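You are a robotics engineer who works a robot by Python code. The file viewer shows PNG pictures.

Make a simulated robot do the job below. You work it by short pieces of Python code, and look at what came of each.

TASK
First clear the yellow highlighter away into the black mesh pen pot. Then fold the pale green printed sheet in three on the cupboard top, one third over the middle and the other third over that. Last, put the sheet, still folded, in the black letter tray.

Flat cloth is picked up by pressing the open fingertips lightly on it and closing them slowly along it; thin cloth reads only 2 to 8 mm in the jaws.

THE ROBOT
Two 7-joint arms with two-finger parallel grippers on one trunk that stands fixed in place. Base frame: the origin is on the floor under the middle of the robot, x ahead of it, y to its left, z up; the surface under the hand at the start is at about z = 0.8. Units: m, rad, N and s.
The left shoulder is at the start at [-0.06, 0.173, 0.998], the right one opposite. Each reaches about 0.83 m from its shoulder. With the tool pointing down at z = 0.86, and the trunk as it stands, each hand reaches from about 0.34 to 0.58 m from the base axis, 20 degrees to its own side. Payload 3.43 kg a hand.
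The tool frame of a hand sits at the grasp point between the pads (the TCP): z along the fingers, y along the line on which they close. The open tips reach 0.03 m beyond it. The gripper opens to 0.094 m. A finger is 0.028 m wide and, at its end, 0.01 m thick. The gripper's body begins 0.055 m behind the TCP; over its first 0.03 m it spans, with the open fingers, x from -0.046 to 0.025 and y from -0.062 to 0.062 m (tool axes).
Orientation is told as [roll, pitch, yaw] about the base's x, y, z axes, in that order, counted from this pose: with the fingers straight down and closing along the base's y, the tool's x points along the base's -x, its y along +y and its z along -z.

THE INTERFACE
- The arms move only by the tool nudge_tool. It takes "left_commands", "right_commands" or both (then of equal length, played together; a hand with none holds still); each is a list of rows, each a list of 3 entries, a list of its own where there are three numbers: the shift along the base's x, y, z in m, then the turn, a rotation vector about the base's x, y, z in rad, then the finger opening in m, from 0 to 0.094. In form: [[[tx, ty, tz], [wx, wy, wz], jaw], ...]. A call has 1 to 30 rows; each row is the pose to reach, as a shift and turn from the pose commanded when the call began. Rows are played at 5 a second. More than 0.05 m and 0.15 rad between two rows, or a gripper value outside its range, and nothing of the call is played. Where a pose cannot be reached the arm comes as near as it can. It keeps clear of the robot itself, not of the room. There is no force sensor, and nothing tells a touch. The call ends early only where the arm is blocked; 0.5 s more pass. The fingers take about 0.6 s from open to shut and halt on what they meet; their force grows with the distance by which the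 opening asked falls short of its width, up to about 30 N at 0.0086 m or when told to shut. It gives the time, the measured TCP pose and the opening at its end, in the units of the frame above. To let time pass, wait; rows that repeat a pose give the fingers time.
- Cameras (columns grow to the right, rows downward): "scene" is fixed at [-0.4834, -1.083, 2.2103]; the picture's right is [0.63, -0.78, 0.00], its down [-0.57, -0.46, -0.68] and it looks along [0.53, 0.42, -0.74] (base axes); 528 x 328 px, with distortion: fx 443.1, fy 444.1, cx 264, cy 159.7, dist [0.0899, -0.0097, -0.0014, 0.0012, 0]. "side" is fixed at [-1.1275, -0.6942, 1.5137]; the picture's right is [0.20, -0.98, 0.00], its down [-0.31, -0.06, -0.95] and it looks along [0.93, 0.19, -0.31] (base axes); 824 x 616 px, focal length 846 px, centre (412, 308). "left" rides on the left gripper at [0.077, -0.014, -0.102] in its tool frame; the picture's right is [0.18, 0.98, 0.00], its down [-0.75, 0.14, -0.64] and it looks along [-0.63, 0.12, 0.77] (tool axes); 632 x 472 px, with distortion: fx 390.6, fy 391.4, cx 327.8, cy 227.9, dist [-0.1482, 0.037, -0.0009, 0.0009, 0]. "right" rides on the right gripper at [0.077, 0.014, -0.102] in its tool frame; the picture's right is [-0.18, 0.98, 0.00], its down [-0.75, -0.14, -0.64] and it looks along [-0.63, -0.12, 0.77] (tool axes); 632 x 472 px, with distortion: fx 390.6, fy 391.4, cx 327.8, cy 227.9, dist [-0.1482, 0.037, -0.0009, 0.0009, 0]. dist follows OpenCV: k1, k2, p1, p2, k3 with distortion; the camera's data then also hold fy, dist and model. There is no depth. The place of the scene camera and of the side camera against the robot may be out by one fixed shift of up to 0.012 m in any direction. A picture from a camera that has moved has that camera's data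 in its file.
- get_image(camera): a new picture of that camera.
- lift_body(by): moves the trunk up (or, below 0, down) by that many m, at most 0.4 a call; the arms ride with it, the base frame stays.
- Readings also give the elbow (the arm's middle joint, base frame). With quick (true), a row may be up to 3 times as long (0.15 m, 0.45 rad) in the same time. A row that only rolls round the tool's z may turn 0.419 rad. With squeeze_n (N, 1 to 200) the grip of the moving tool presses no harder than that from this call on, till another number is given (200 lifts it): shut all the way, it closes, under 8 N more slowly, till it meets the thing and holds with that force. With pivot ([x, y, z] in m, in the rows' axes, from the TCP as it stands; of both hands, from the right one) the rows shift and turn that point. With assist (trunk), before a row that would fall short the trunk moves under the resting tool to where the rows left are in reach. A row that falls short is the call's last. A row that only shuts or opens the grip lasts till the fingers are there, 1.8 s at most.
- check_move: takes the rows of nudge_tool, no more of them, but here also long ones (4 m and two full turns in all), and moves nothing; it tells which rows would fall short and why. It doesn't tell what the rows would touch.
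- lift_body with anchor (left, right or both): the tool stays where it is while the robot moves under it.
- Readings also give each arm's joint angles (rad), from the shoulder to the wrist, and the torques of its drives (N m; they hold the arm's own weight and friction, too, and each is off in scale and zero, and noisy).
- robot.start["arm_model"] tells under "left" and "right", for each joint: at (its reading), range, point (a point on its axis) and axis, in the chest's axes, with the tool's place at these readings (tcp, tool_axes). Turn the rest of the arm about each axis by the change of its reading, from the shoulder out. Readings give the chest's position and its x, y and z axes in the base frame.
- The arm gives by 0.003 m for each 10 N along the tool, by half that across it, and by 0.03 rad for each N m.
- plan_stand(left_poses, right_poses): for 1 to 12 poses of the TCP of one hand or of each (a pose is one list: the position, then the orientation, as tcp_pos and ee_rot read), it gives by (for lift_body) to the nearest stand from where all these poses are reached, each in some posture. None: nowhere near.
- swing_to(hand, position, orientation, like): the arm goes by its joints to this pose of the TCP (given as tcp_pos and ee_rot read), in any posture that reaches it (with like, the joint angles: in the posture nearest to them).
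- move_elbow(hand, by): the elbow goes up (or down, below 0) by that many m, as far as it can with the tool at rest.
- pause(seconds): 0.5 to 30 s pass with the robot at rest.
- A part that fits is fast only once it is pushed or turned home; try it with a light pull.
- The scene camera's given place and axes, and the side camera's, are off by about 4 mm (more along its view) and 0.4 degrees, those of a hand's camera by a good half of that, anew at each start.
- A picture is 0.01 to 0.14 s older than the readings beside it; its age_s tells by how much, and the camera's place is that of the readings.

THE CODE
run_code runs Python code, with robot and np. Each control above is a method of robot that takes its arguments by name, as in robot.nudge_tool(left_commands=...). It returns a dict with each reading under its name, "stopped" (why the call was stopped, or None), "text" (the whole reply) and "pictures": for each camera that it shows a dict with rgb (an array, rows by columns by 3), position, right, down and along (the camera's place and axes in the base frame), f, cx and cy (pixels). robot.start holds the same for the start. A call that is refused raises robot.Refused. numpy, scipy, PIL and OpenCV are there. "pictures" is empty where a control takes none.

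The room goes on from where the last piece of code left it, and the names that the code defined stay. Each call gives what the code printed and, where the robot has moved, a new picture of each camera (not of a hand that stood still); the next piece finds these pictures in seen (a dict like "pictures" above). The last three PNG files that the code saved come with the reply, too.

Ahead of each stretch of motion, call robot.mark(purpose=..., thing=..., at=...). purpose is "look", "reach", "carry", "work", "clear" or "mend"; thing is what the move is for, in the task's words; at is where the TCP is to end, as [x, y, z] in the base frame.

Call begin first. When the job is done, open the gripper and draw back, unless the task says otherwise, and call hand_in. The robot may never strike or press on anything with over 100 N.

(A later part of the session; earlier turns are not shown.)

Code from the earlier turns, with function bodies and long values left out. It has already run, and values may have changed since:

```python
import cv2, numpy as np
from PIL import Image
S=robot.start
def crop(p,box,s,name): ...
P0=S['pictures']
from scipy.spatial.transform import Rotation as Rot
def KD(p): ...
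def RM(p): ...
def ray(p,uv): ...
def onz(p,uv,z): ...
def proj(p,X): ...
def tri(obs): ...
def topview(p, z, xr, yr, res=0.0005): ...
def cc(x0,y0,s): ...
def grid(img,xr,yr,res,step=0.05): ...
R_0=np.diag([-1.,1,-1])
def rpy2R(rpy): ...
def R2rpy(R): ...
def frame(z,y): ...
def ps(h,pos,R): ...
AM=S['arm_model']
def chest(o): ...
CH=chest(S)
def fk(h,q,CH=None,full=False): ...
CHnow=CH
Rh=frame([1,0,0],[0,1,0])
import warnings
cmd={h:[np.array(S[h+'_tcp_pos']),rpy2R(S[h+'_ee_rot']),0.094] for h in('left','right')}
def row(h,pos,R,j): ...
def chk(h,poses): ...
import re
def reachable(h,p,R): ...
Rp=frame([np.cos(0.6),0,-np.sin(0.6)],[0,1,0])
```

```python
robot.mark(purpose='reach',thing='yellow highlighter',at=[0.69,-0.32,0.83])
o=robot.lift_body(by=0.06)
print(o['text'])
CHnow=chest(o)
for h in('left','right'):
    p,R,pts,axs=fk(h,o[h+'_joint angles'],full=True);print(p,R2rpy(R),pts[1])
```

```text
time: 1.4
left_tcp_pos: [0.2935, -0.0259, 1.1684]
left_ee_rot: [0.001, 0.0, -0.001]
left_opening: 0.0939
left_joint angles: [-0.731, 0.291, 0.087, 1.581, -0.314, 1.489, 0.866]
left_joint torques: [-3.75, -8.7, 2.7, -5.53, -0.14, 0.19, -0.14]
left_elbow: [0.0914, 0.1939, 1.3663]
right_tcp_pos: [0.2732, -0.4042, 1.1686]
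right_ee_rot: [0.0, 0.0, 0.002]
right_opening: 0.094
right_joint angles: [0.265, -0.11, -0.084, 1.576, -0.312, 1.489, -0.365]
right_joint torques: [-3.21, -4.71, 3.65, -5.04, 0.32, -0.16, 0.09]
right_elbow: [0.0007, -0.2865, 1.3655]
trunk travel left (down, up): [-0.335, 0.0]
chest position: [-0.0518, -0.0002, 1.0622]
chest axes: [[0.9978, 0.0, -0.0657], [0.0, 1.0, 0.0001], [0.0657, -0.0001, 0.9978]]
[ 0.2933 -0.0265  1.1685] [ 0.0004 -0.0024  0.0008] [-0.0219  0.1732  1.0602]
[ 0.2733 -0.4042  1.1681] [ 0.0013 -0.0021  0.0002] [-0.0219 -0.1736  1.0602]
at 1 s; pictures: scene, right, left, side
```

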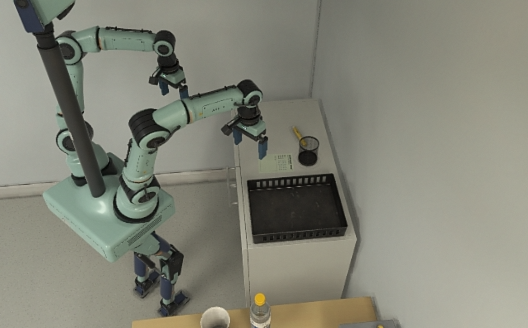

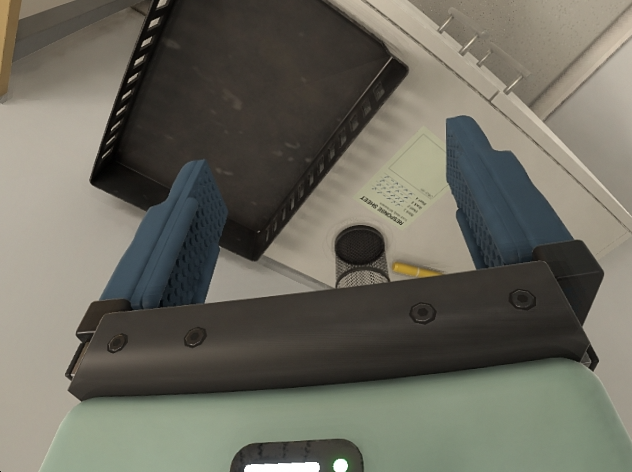

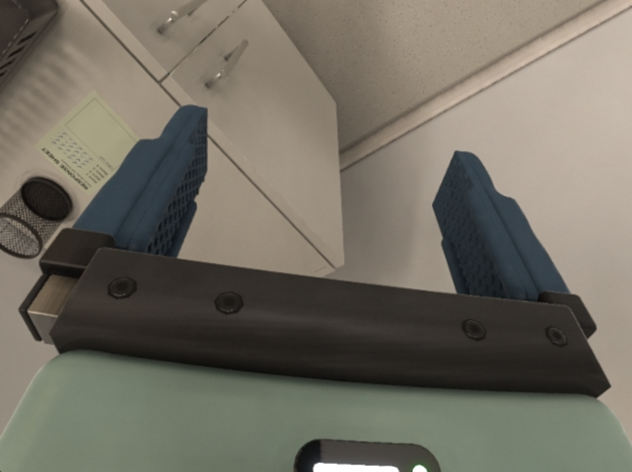

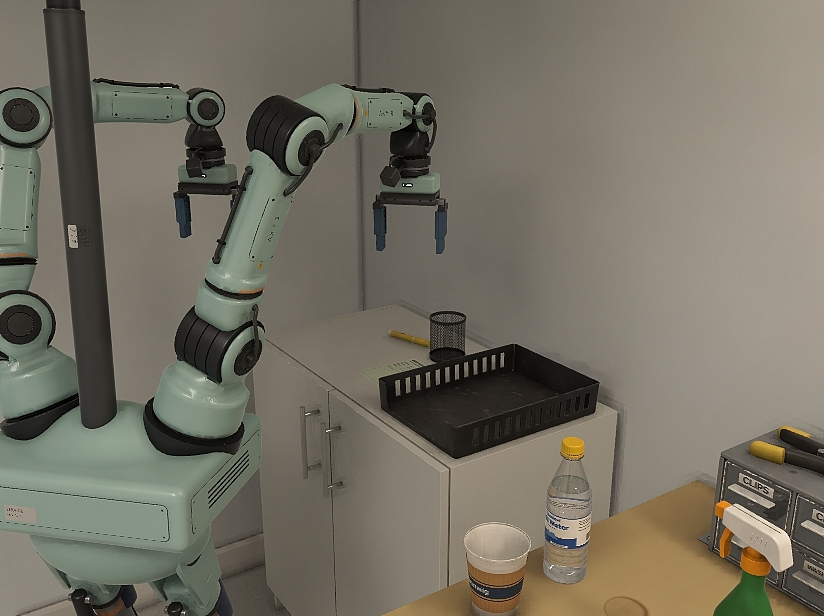

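```python
P1=dict(seen)
def sync(o):
    global CHnow,last
    last=o;CHnow=chest(o)
sync(o)
for h in('left','right'): cmd[h]=[np.array(o[h+'_tcp_pos']),rpy2R(o[h+'_ee_rot']),0.094]
xr=(0.55,0.8);yr=(-0.48,-0.23)
Image.fromarray(grid(topview(P1['right'],0.8065,xr,yr,0.00025),xr,yr,0.00025,0.025)).save('a.png')
# finger in tool frame
def toolcam(p,o,h):
    R=rpy2R(o[h+'_ee_rot']);t=np.array(o[h+'_tcp_pos'])
    q=dict(p);q['position']=R.T@(p['position']-t)
    for k in('right','down','along'):q[k]=R.T@p[k]
    return q
TR=toolcam(P1['right'],o,'right');TL=toolcam(P1['left'],o,'left')
print(TR['position'],TL['position'])
def ony(p,uv,y):
    o_,d=ray(p,uv);return o_+d*(y-o_[1])/d[1]
f=cc(400,90,4)
for uv in [(186,115),(186,365),(232,470),(232,265),(415,690),(305,715),(225,490)]:
    print(uv,ony(TR,f(*uv),0.047))
crop(P1['right'],(90,140,250,320),5,'b.png')
crop(P1['right'],(320,210,460,300),7,'c.png')
```

```text
[ 0.0764  0.0147 -0.1035] [ 0.0774 -0.0164 -0.1016]
(186, 115) [0.0087 0.047  0.032 ]
(186, 365) [-0.0201  0.047   0.0328]
(232, 470) [-0.0197  0.047   0.014 ]
(232, 265) [0.002  0.047  0.0155]
(415, 690) [-0.0024  0.047  -0.0327]
(305, 715) [-0.0266  0.047  -0.0119]
(225, 490) [-0.024   0.047   0.0163]
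at 1 s; pictures: a.png, b.png, c.png
```

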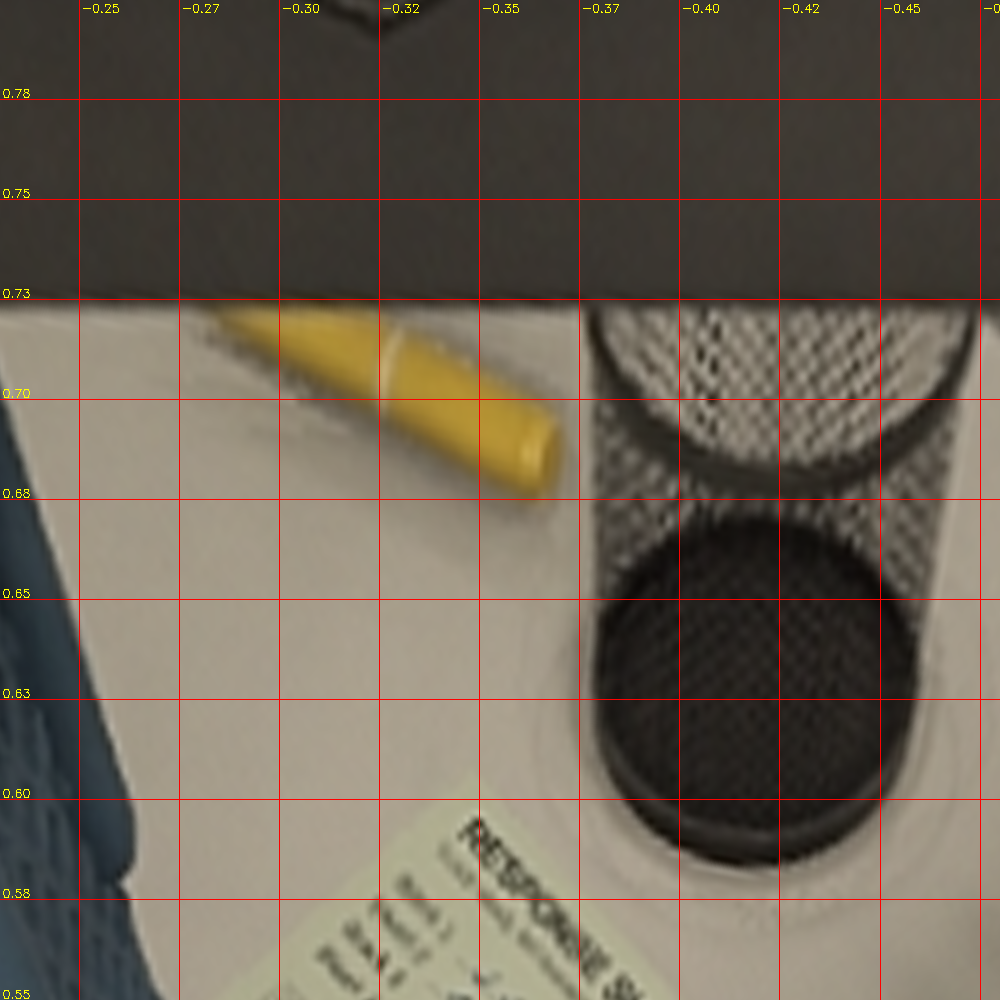

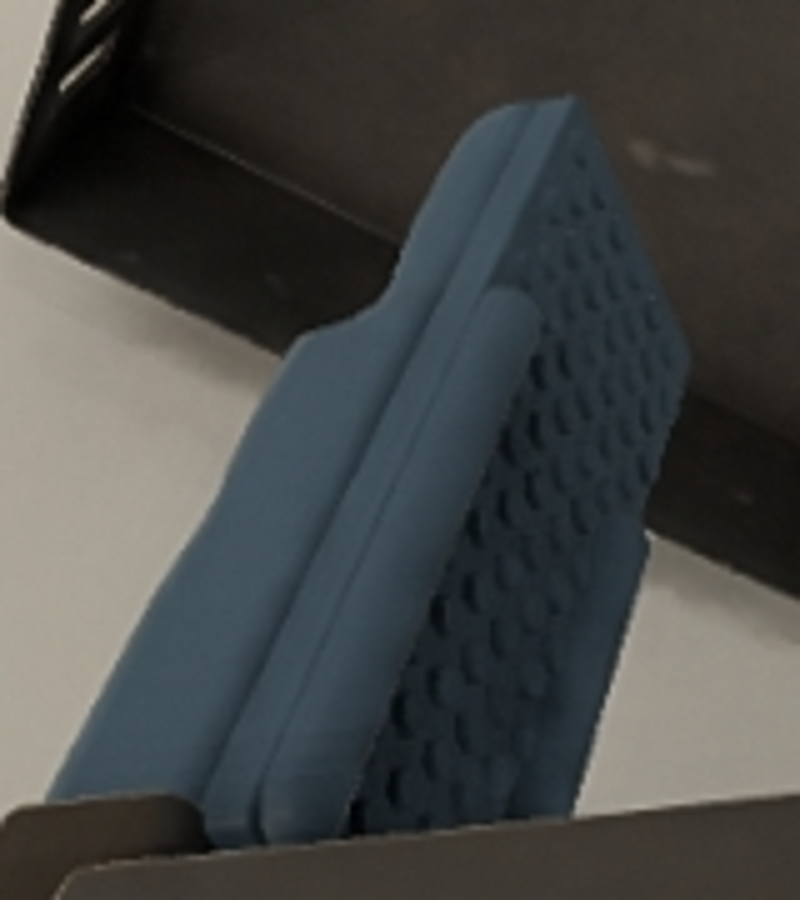

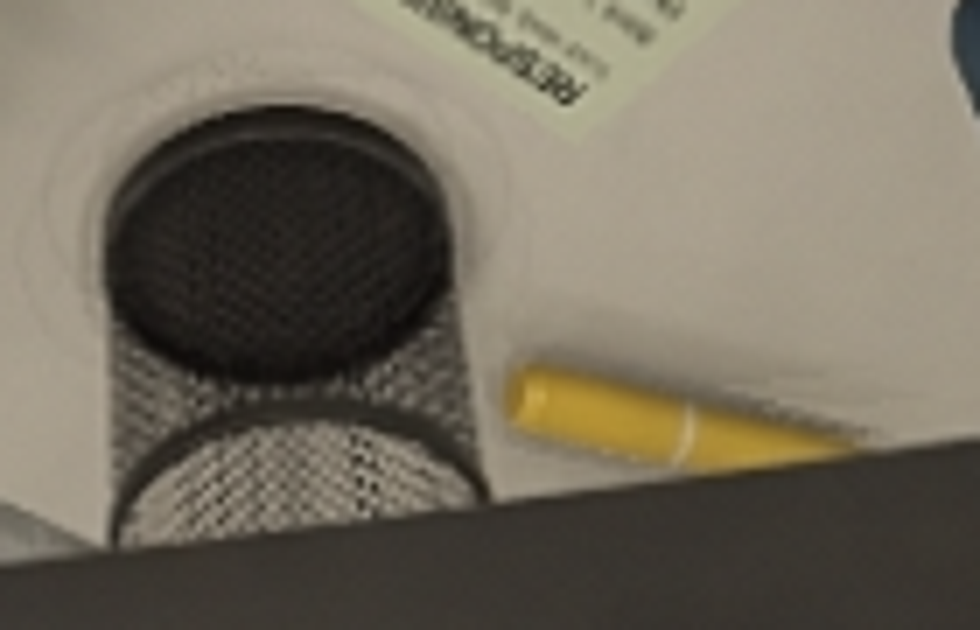

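```python
f2=cc(90,140,5)
for uv in [(573,95),(692,365),(645,530),(490,288)]:
    print(uv,ony(TR,f2(*uv),-0.047))
SH=np.array([-0.0219,-0.1736,1.0602])
E=np.array([0.685,-0.369,0.8075]);pa=np.array([0.475,0.88,0]);pa/=np.linalg.norm(pa);pn=np.array([pa[1],-pa[0],0]);UP=np.array([0,0,1.])
def gpose(s,beta,alpha,d=0.0):
    z=np.cos(alpha)*(np.sin(beta)*pn-np.cos(beta)*UP)+np.sin(alpha)*pa
    y=np.cos(beta)*pn+np.sin(beta)*UP
    R=frame(z,y);G=E+s*pa
    return G-(0.03-d)*R[:,2]+0.006*R[:,0],R
for s in (0.02,0.03,0.04,0.06):
  for al in (0,0.1,0.2):
    out=[]
    for b in (20,25,28,30,32,35,38):
        p,R=gpose(s,np.radians(b),al);out.append(round(np.linalg.norm(p-0.205*R[:,2]-SH),3))
    print(s,al,out)
print(R)
```

```text
(573, 95) [ 0.0109 -0.047   0.029 ]
(692, 365) [-0.0166 -0.047   0.0294]
(645, 530) [-0.0172 -0.047   0.0089]
(490, 288) [ 0.0101 -0.047   0.0042]
0.02 0 [np.float64(0.663), np.float64(0.645), np.float64(0.635), np.float64(0.629), np.float64(0.622), np.float64(0.613), np.float64(0.605)]
0.02 0.1 [np.float64(0.657), np.float64(0.639), np.float64(0.629), np.float64(0.622), np.float64(0.616), np.float64(0.607), np.float64(0.598)]
0.02 0.2 [np.float64(0.653), np.float64(0.635), np.float64(0.625), np.float64(0.618), np.float64(0.612), np.float64(0.603), np.float64(0.594)]
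0.03 0 [np.float64(0.666), np.float64(0.648), np.float64(0.638), np.float64(0.632), np.float64(0.626), np.float64(0.616), np.float64(0.608)]
0.03 0.1 [np.float64(0.66), np.float64(0.642), np.float64(0.632), np.float64(0.625), np.float64(0.619), np.float64(0.61), np.float64(0.601)]
0.03 0.2 [np.float64(0.655), np.float64(0.637), np.float64(0.627), np.float64(0.621), np.float64(0.614), np.float64(0.605), np.float64(0.597)]
0.04 0 [np.float64(0.669), np.float64(0.652), np.float64(0.642), np.float64(0.635), np.float64(0.629), np.float64(0.62), np.float64(0.611)]
0.04 0.1 [np.float64(0.662), np.float64(0.645), np.float64(0.635), np.float64(0.628), np.float64(0.622), np.float64(0.613), np.float64(0.604)]
0.04 0.2 [np.float64(0.657), np.float64(0.64), np.float64(0.63), np.float64(0.623), np.float64(0.617), np.float64(0.608), np.float64(0.599)]
0.06 0 [np.float64(0.676), np.float64(0.658), np.float64(0.648), np.float64(0.642), np.float64(0.636), np.float64(0.627), np.float64(0.618)]
0.06 0.1 [np.float64(0.668), np.float64(0.651), np.float64(0.641), np.float64(0.634), np.float64(0.628), np.float64(0.619), np.float64(0.611)]
0.06 0.2 [np.float64(0.662), np.float64(0.645), np.float64(0.635), np.float64(0.629), np.float64(0.622), np.float64(0.613), np.float64(0.605)]
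[[ 0.3579  0.6934  0.6253]
 [ 0.9205 -0.3743 -0.1118]
 [ 0.1566  0.6157 -0.7723]]
at 1 s; pictures: none, as the robot has not moved
```

```python
from scipy.spatial.transform import Slerp
from scipy.interpolate import PchipInterpolator
ZT=0.7985
def plan(start,wps,vmax=0.04,wmax=0.135,n=None,ease=True):
    # smooth path through waypoints (pos,R,jaw); returns list of poses
    pts=[start]+list(wps)
    L=[max(np.linalg.norm(b[0]-a[0])/vmax,Rot.from_matrix(b[1]@a[1].T).magnitude()/wmax,abs(b[2]-a[2])/0.03,1e-3) for a,b in zip(pts,pts[1:])]
    T=np.concatenate([[0],np.cumsum(L)])
    P=np.array([p[0] for p in pts]);f=PchipInterpolator(T,P) if len(pts)>2 else (lambda t:P[0]+(P[1]-P[0])*t/T[-1])
    sl=Slerp(T,Rot.from_matrix([p[1] for p in pts]));J=[p[2] for p in pts]
    N=n or max(2,int(np.ceil(T[-1]+(2 if ease else 0))))
    while True:
        w=np.ones(N)
        if ease and N>=4: w[0]=0.5;w[-1]=0.35;w[-2]=0.75
        ts=np.minimum(np.cumsum(w)/w.sum()*T[-1],T[-1])
        out=[(np.array(f(t)),sl(t).as_matrix(),float(np.interp(t,T,J))) for t in ts]
        q=[start]+out
        if all(np.linalg.norm(b[0]-a[0])<0.049 and Rot.from_matrix(b[1]@a[1].T).magnitude()<0.148 for a,b in zip(q,q[1:])): return out
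        N+=1
def rows(h,ps_): return [row(h,*p) for p in ps_]
def check(h,ps_):
    if len(ps_)>30: ps_=[ps_[int(round(i))] for i in np.linspace(0,len(ps_)-1,30)]
    return robot.check_move(**{h+'_commands':rows(h,ps_)})['text']
def report(o,hs):
    for h in hs:
        p=np.array(o[h+'_tcp_pos']);R=rpy2R(o[h+'_ee_rot'])
        print(h,'pos',p,'err mm',np.round((p-cmd[h][0])*1000,1),'rot err',np.round(Rot.from_matrix(R@cmd[h][1].T).as_rotvec(),3),'open',o[h+'_opening'],'\n  q',o[h+'_joint angles'],'tau',o[h+'_joint torques'],'elbow',o[h+'_elbow'])
    print('t',o['time'],'stopped',o['stopped'],'chest',o['chest position'])
def run(left=None,right=None,quiet=False,**kw):
    d={h:list(v) for h,v in(('left',left),('right',right)) if v}
    N=max(len(v) for v in d.values())
    for h in d: d[h]+= [d[h][-1]]*(N-len(d[h]))
    for i in range(0,N,30):
        o=robot.nudge_tool(**{h+'_commands':rows(h,v[i:i+30]) for h,v in d.items()},**kw)
        sync(o)
        if o['stopped'] or 'short' in o['text']:
            print('!!',o['text']);
            for h in d: cmd[h]=[np.array(o[h+'_tcp_pos']),rpy2R(o[h+'_ee_rot']),cmd[h][2]]
            return o
        for h,v in d.items(): cmd[h]=list(v[i:i+30][-1])
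    if not quiet: report(o,d.keys())
    return o
def boxpts(x,y,z,st=0.006):
    g=[np.linspace(a,b,max(2,int((b-a)/st)+1)) for a,b in(x,y,z)]
    G=np.stack(np.meshgrid(*g),-1).reshape(-1,3)
    m=np.zeros(len(G),bool)
    for i,(a,b) in enumerate((x,y,z)): m|=(abs(G[:,i]-a)<1e-9)|(abs(G[:,i]-b)<1e-9)
    return G[m]
def handpts(h,j):
    s=1 if h=='right' else -1;w=j/2
    F=np.vstack([boxpts((-0.018,0.010),(w,w+0.01),(0.005,0.03)),boxpts((-0.018,0.010),(-w-0.01,-w),(0.005,0.03)),
       boxpts((-0.02,0.012),(w,w+0.016),(-0.055,0.005)),boxpts((-0.02,0.012),(-w-0.016,-w),(-0.055,0.005))])
    B=np.vstack([boxpts((-0.046,0.025),(-0.062,0.062),(-0.115,-0.055)),boxpts((-0.042,0.042),(-0.042,0.042),(-0.245,-0.115),0.01),
       boxpts((0.04,0.105),(s*0.014-0.022,s*0.014+0.022),(-0.14,-0.088),0.008)])
    return F,B
POT=np.array([0.629,-0.419])
CU=np.array([0.70,-0.714,0]);CU/=np.linalg.norm(CU);CV=np.array([-CU[1],CU[0],0])  # cupboard depth and left axes
TRAY0=np.array([0.340,-0.333,0])  # front-left corner
def clear(h,pose):
    F,B=handpts(h,pose[2]);res={}
    for nm,X in(('f',F),('b',B)):
        W=X@pose[1].T+pose[0]
        dr=np.linalg.norm(W[:,:2]-POT,axis=1)-0.041;dz=W[:,2]-(ZT+0.101)
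        res['pot'+nm]=np.min(np.where((dr<0)&(dz<0),np.maximum(dr,dz),np.hypot(np.maximum(dr,0),np.maximum(dz,0))))
        a=(W-TRAY0)@CU;b=(W-TRAY0)@CV
        D=np.stack([np.maximum(-a,a-0.342),np.maximum(b,-0.25-b),W[:,2]-(ZT+0.067)],1)
        res['tray'+nm]=np.min(np.where((D<0).all(1),D.max(1),np.linalg.norm(np.maximum(D,0),axis=1)))
        D=np.stack([-0.045-a,W[:,2]-ZT],1)
        res['top'+nm]=np.min(np.where((D<0).all(1),D.max(1),np.linalg.norm(np.maximum(D,0),axis=1)))
    return res
def clearp(h,ps_):
    rs=[clear(h,p) for p in ps_];return {k:round(float(min(r[k] for r in rs)),4) for k in rs[0]}
def gpose(s,beta,alpha,d=0.0):
    z=np.cos(alpha)*(np.sin(beta)*pn-np.cos(beta)*UP)+np.sin(alpha)*pa
    y=np.cos(beta)*pn+np.sin(beta)*UP
    R=frame(z,y);G=E+s*pa
    return G-(0.03-d)*R[:,2]+0.004*R[:,0],R
for s,b,al in [(0.03,34,0.03),(0.03,35,0.0),(0.035,35,0.03),(0.035,34,0.08)]:
    p,R=gpose(s,np.radians(b),al,-0.001)
    print(s,b,al,round(np.linalg.norm(p-0.205*R[:,2]-SH),4),clearp('right',[(p,R,0.018)]))
pg,Rg=gpose(0.032,np.radians(35),0.02,-0.001)
pre=(pg-0.05*Rg[:,2]+0.005*UP,Rg,0.036)
mid=(np.array([0.52,-0.30,1.02]),Slerp([0,1],Rot.from_matrix([cmd['right'][1],Rg]))(0.68).as_matrix(),0.05)
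path=plan(tuple(cmd['right']),[mid,pre])
print(len(path),clearp('right',path),check('right',path+[(pg,Rg,0.03)]))
```

```text
0.03 34 0.03 0.616 {'potf': 0.041, 'trayf': 0.2118, 'topf': -0.0011, 'potb': 0.0149, 'trayb': 0.1686, 'topb': 0.0446}
0.03 35 0.0 0.6152 {'potf': 0.0436, 'trayf': 0.2139, 'topf': -0.0011, 'potb': 0.0176, 'trayb': 0.1719, 'topb': 0.0439}
0.035 35 0.03 0.6145 {'potf': 0.0461, 'trayf': 0.2163, 'topf': -0.0014, 'potb': 0.0199, 'trayb': 0.1725, 'topb': 0.0428}
0.035 34 0.08 0.6142 {'potf': 0.0418, 'trayf': 0.2127, 'topf': -0.0017, 'potb': 0.0153, 'trayb': 0.1666, 'topb': 0.0426}
18 {'potf': 0.0429, 'trayf': 0.1684, 'topf': 0.0395, 'potb': 0.0432, 'trayb': 0.156, 'topb': 0.0891} every row is in reach
at 1 s; pictures: scene, side
```

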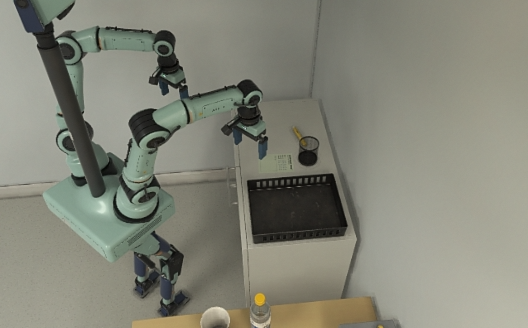

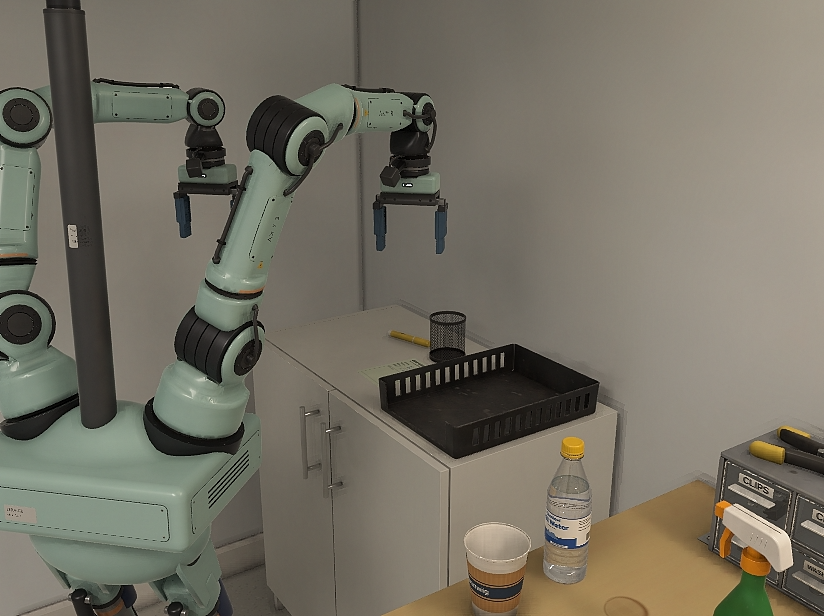

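```python
robot.mark(purpose='reach',thing='yellow highlighter',at=[float(x) for x in pg])
o=run(right=path)
```

```text
right pos [ 0.6642 -0.3154  0.8784] err mm [ 3.8  1.3 -0.5] rot err [ 0.001  0.001 -0.004] open 0.0361 
  q [-0.044, 1.063, -0.408, 0.934, -0.337, 0.497, 2.168] tau [-7.76, -13.29, 0.38, -5.91, 0.14, -0.66, 0.22] elbow [0.2896, -0.2156, 1.162]
t 5.5 stopped None chest [-0.0492, 0.0005, 1.0639]
at 6 s; pictures: scene, right, left, side
```

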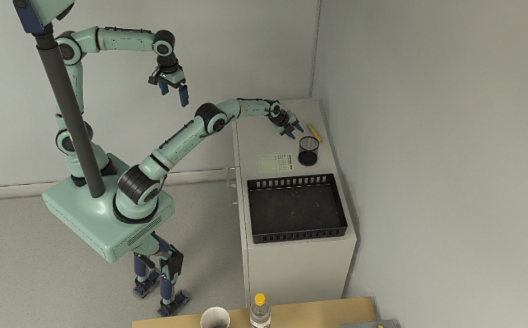

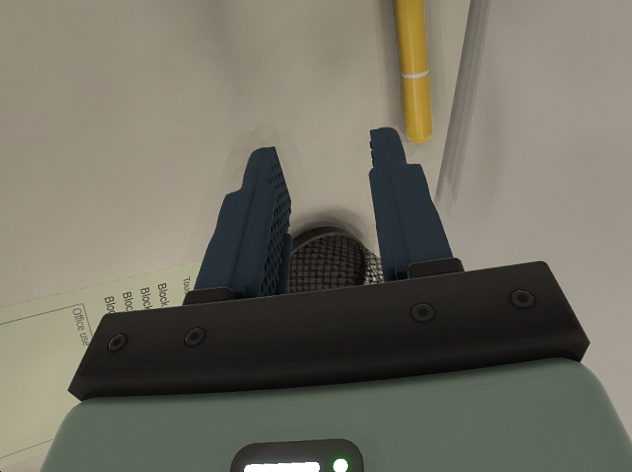

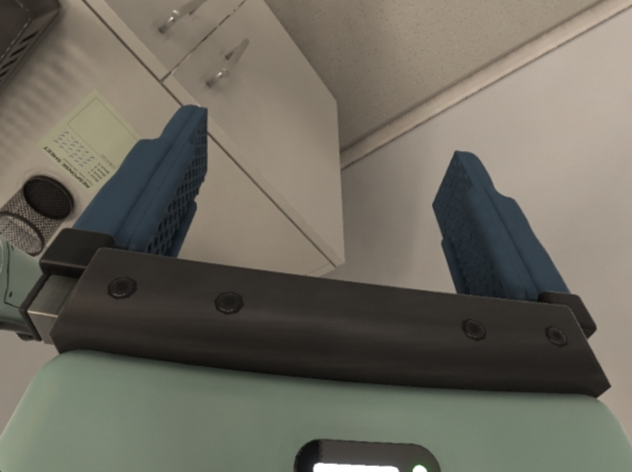

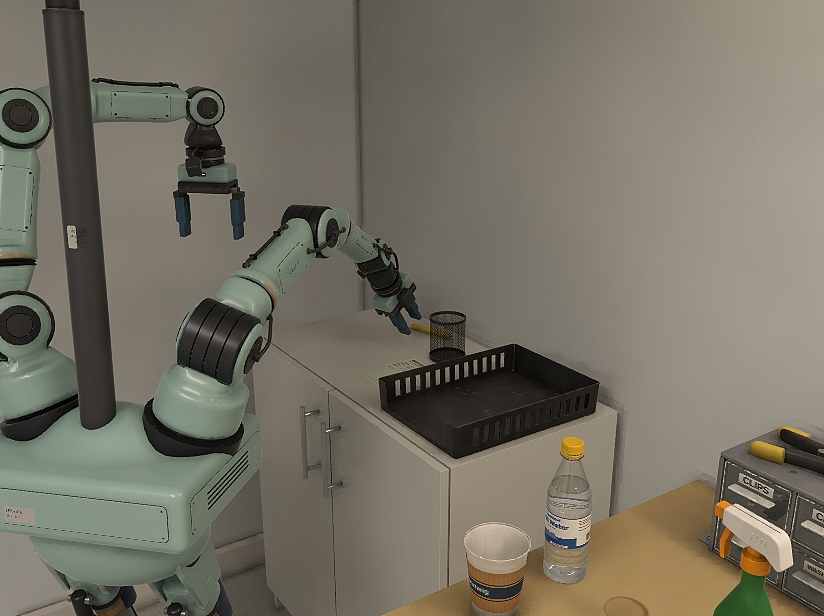

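```python
P2=dict(seen)
crop(P2['scene'],(250,90,350,190),9,'a.png')
crop(P2['side'],(360,260,490,380),8,'b.png')
xr=(0.55,0.9);yr=(-0.55,-0.2)
Image.fromarray(grid(topview(P2['right'],0.807,xr,yr,0.00035),xr,yr,0.00035,0.05)).save('c.png')
print(P2['right']['position'],P2['right']['age_s'])
```

```text
[ 0.6585 -0.2275  0.9723] 0.097
at 6 s; pictures: a.png, b.png, c.png
```

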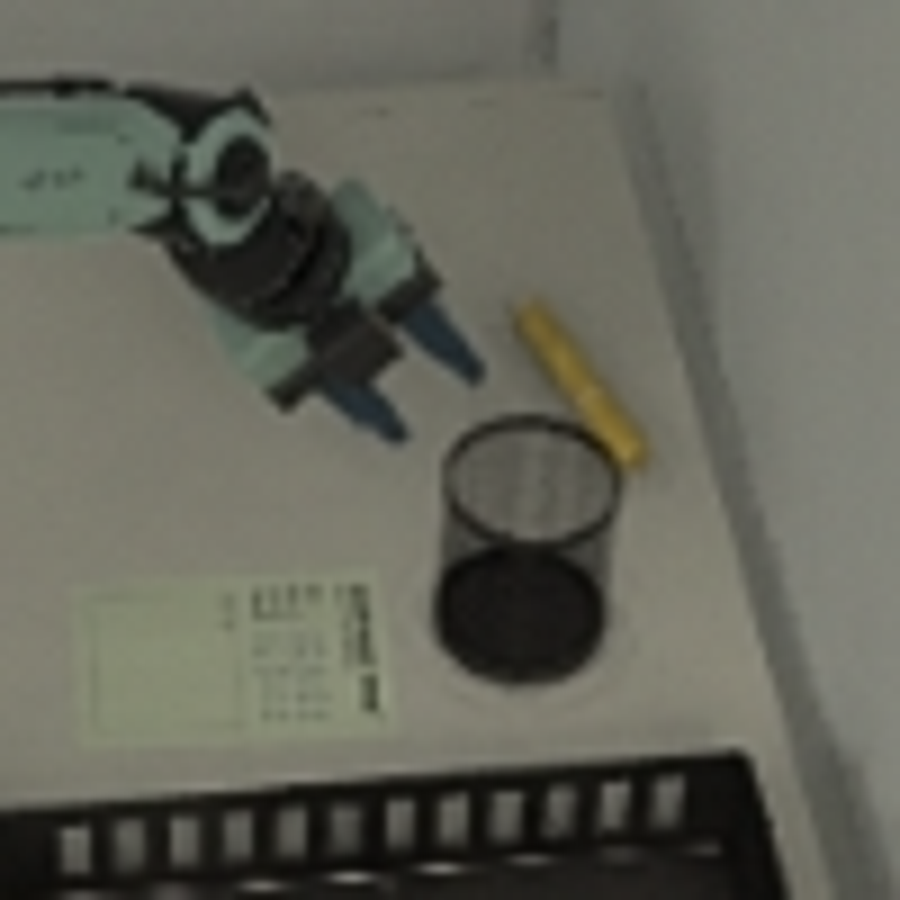

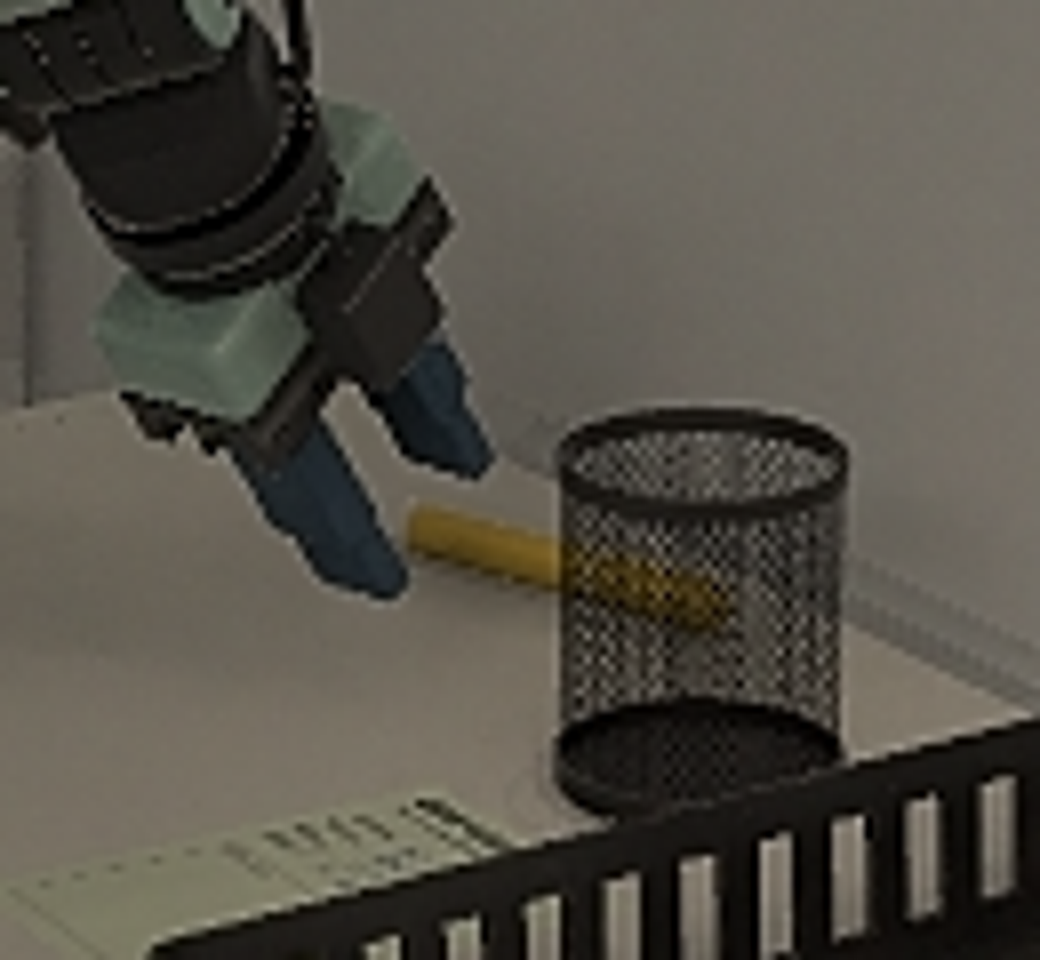

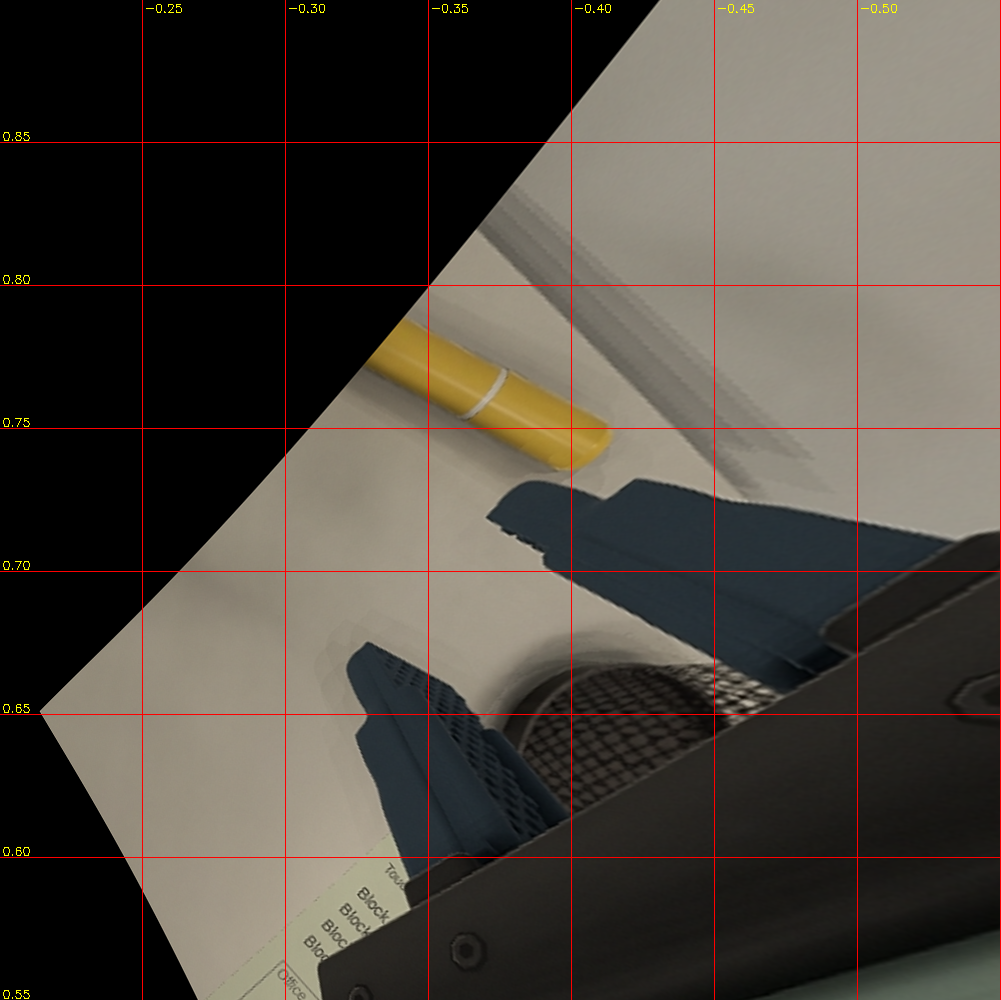

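```python
def ymask(p,box):
    a=p['rgb'].astype(float);m=np.clip((a[...,0]-a[...,2])/ (a[...,0]+1)-0.35,0,None)
    M=np.zeros_like(m);M[box[1]:box[3],box[0]:box[2]]=m[box[1]:box[3],box[0]:box[2]]
    v,u=np.nonzero(M);w=M[v,u];return np.array([u@w,v@w])/w.sum(),u.min(),u.max(),v.min(),v.max()
g=robot.get_image(camera='scene');print(g.get('time'),g['text'])
for P in(P0,P1,P2): print(ymask(P['scene'],(280,110,335,160)),ymask(P['side'],(380,315,470,355)))
print(ymask(g['pictures']['scene'],(280,110,335,160)))
ims=[Image.fromarray(P['side']['rgb']).crop((380,305,470,365)).resize((720,480),Image.BICUBIC) for P in(P0,P1,P2)]
W=Image.new('RGB',(720,1440));[W.paste(im,(0,480*i)) for i,im in enumerate(ims)];W.save('a.png')
g2=robot.get_image(camera='right');print(g2['text']);crop(g2['pictures']['right'],(330,0,520,200),5,'b.png');crop(P2['right'],(330,0,520,200),5,'c.png')
```

```text
None taken
(array([299.484 , 136.6388]), np.int64(293), np.int64(306), np.int64(127), np.int64(152)) (array([419.1314, 339.8761]), np.int64(390), np.int64(465), np.int64(315), np.int64(354))
(array([299.5093, 136.6814]), np.int64(293), np.int64(306), np.int64(127), np.int64(153)) (array([419.1619, 339.8661]), np.int64(390), np.int64(465), np.int64(315), np.int64(354))
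(array([314.6224, 133.4913]), np.int64(307), np.int64(321), np.int64(124), np.int64(142)) (array([434.5105, 333.655 ]), np.int64(385), np.int64(465), np.int64(315), np.int64(354))
(array([314.6046, 133.4925]), np.int64(307), np.int64(321), np.int64(124), np.int64(155))
taken
at 6 s; pictures: a.png, b.png, c.png
```

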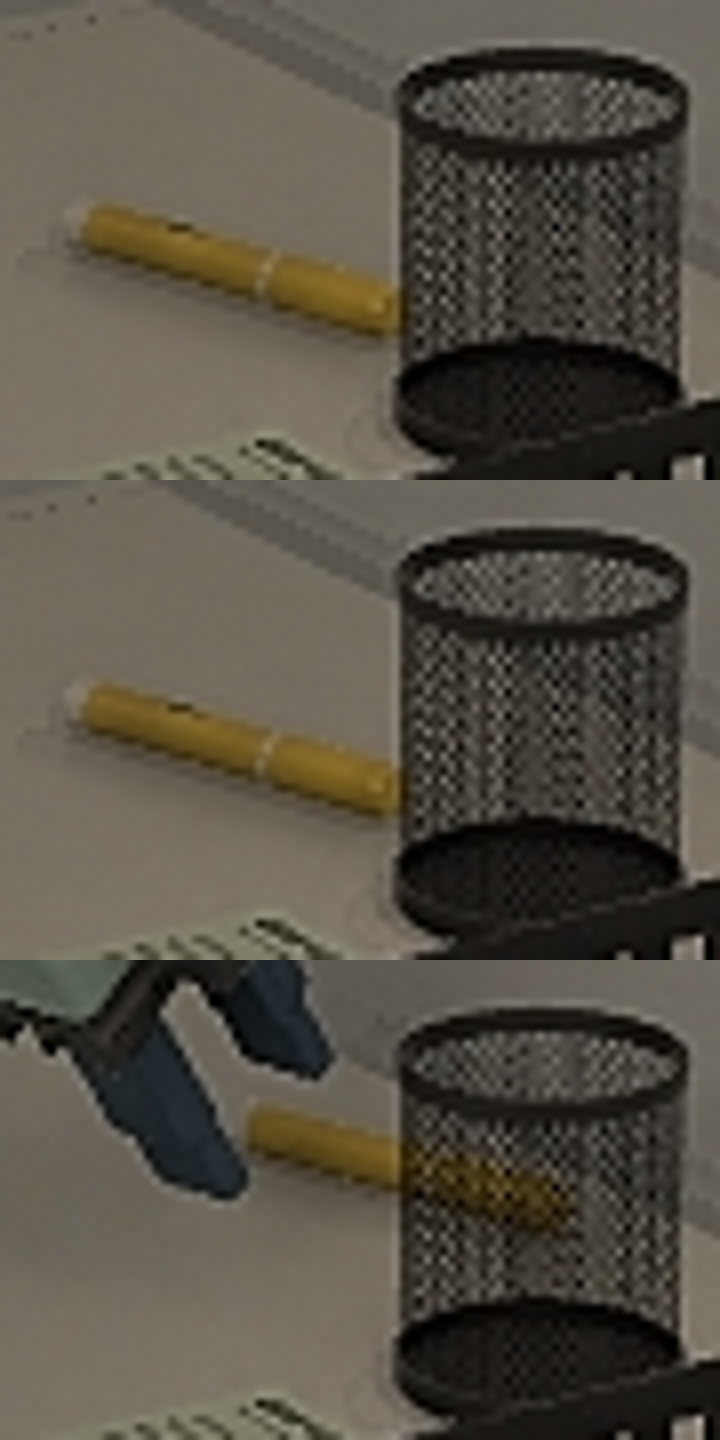

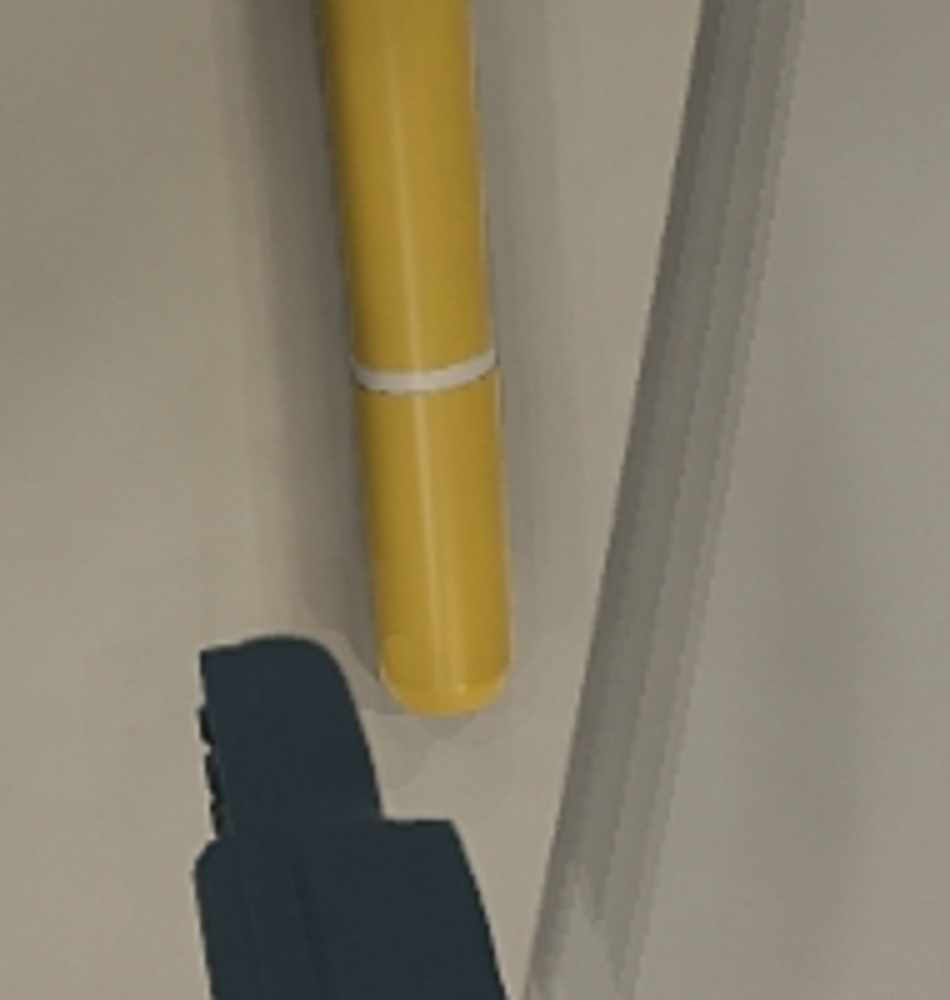

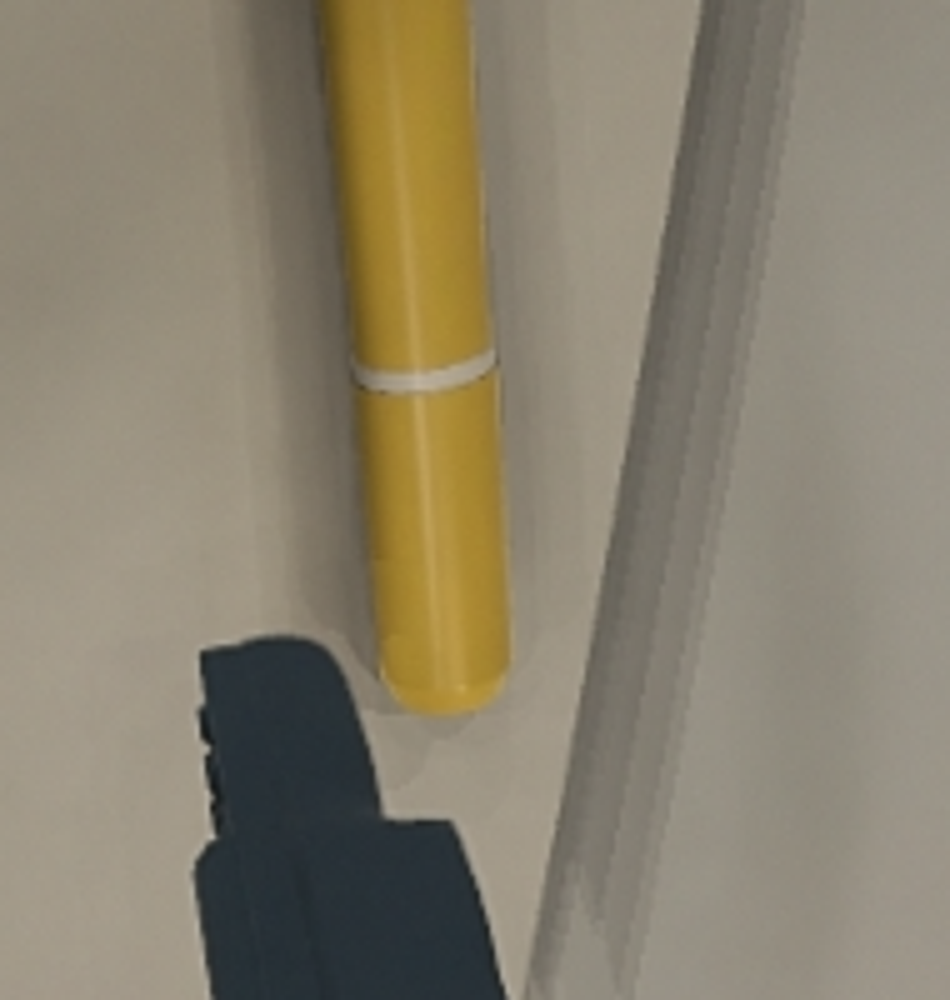

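```python
O0=S;O2=last
xr=(0.42,0.64);yr=(-0.44,-0.22);res=0.00025
tv=[topview(p,0.7985,xr,yr,res) for p in(P0['right'],P1['right'],P2['right'],P0['left'],P1['left'],P2['left'])]
W=np.vstack([np.hstack(tv[:3]),np.hstack(tv[3:])]);Image.fromarray(W).resize((1584,1056)).save('a.png')
crop(P2['right'],(220,110,420,260),6,'b.png')
```

```text
at 6 s; pictures: a.png, b.png
```

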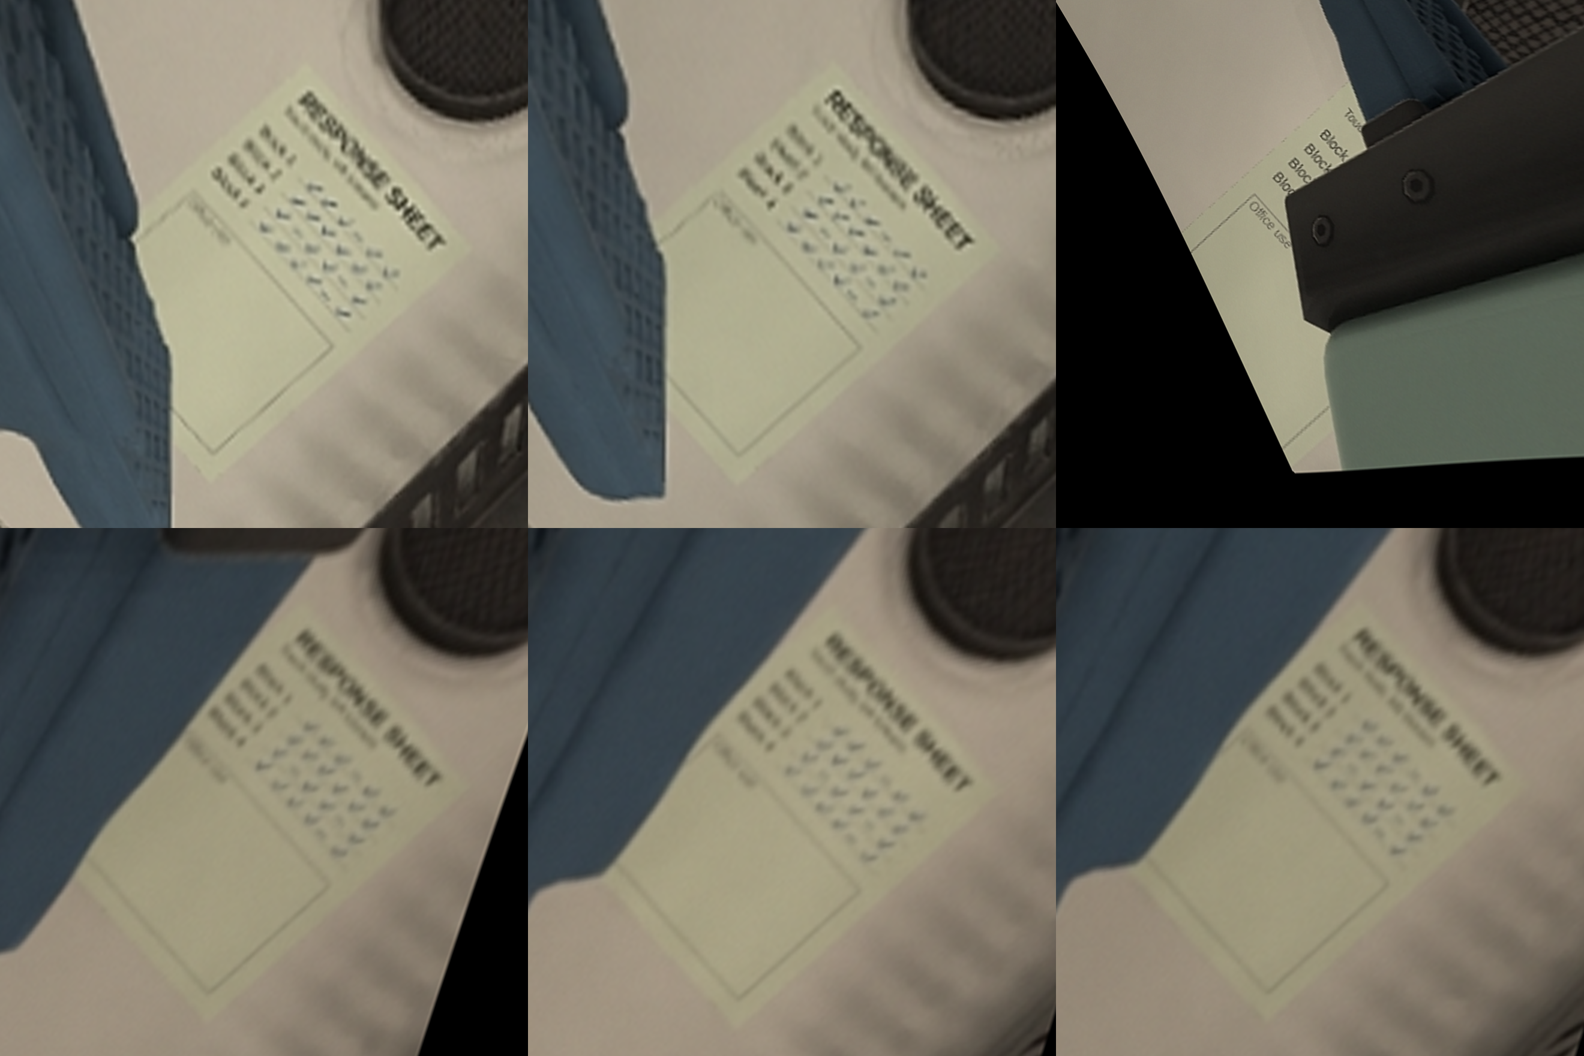

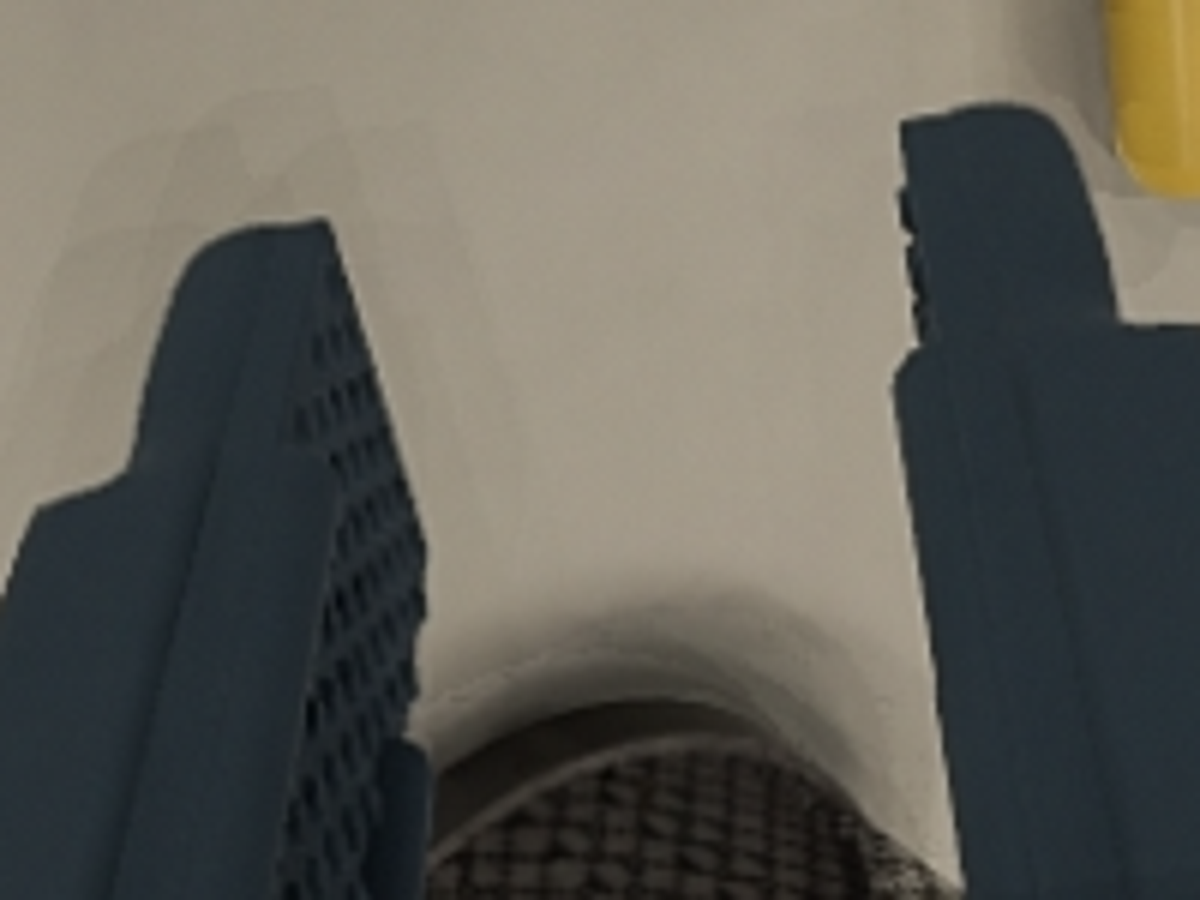

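```python
NOM={'right':toolcam(P2['right'],O2,'right'),'left':toolcam(P0['left'],S,'left')}
nomR={'right':dict(position=np.array([0.077,0.014,-0.102])),'left':dict(position=np.array([0.077,-0.014,-0.102]))}
print(NOM['right']['position'],RM(NOM['right']))
def corr(p,h,x):
    # x: shift (3) and turn (3) in camera axes
    M=RM(p);q=dict(p);q['position']=p['position']+M.T@x[:3]
    M2=Rot.from_rotvec(x[3:]).as_matrix()@M
    q['right'],q['down'],q['along']=M2;return q
views=[('right',P0['right']),('right',P1['right']),('right',P2['right']),('left',P0['left']),('left',P1['left']),('left',P2['left'])]
def hp(im):
    g=cv2.cvtColor(im,cv2.COLOR_RGB2GRAY).astype(np.float32);return cv2.GaussianBlur(g,(0,0),3)-cv2.GaussianBlur(g,(0,0),14)
H=[hp(t) for t in tv]
feats={'A':(205,200),'B':(325,346),'C':(213,443),'R':(315,108),'T':(425,230),'Bl':(222,178),'ck':(305,205)}
obs=[]
for nm,(u,v) in feats.items():
    u=int(u/0.6);v=int(v/0.6);w=32 if nm in('A','Bl') else 40
    T=H[0][v-w:v+w,u-w:u+w]
    for i in range(6):
        m=cv2.matchTemplate(H[i][v-w-45:v+w+45,u-w-45:u+w+45],T,cv2.TM_CCOEFF_NORMED);_,mx,_,loc=cv2.minMaxLoc(m)
        du,dv=loc[0]-45,loc[1]-45
        print(nm,i,round(mx,2),du,dv,end=' | ')
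        if mx>0.6 and (i!=2 or nm in('A','Bl')): obs.append((nm,i,proj(views[i][1],[xr[1]-(v+dv)*res,yr[1]-(u+du)*res,0.7985])[0]))
    print()
```

```text
[ 0.0766  0.0152 -0.1024] [[-0.1833  0.9831  0.0025]
 [-0.7543 -0.139  -0.6416]
 [-0.6304 -0.1195  0.767 ]]
A 0 1.0 0 0 | A 1 0.97 -2 0 | A 2 0.7 7 3 | A 3 0.77 9 37 | A 4 0.86 2 34 | A 5 0.87 7 29 | 
B 0 1.0 0 0 | B 1 0.96 -1 2 | B 2 0.23 33 40 | B 3 0.93 -6 18 | B 4 0.92 -3 27 | B 5 0.93 -1 16 | 
C 0 1.0 0 0 | C 1 0.95 -3 4 | C 2 0.21 22 -8 | C 3 0.93 -7 20 | C 4 0.92 -4 30 | C 5 0.93 -2 19 | 
R 0 1.0 0 0 | R 1 0.93 -1 -2 | R 2 0.43 -6 -10 | R 3 0.95 -5 17 | R 4 0.94 -3 23 | R 5 0.94 -2 14 | 
T 0 1.0 0 0 | T 1 0.96 1 0 | T 2 0.27 17 -43 | T 3 0.94 -4 16 | T 4 0.94 -1 24 | T 5 0.93 0 14 | 
Bl 0 1.0 0 0 | Bl 1 0.96 -2 -1 | Bl 2 0.8 7 3 | Bl 3 0.82 -4 20 | Bl 4 0.87 -4 26 | Bl 5 0.89 -2 17 | 
ck 0 1.0 0 0 | ck 1 0.9 -1 -1 | ck 2 0.21 19 1 | ck 3 0.89 -5 17 | ck 4 0.89 -3 26 | ck 5 0.88 -1 16 |
at 6 s; pictures: none, as the robot has not moved
```

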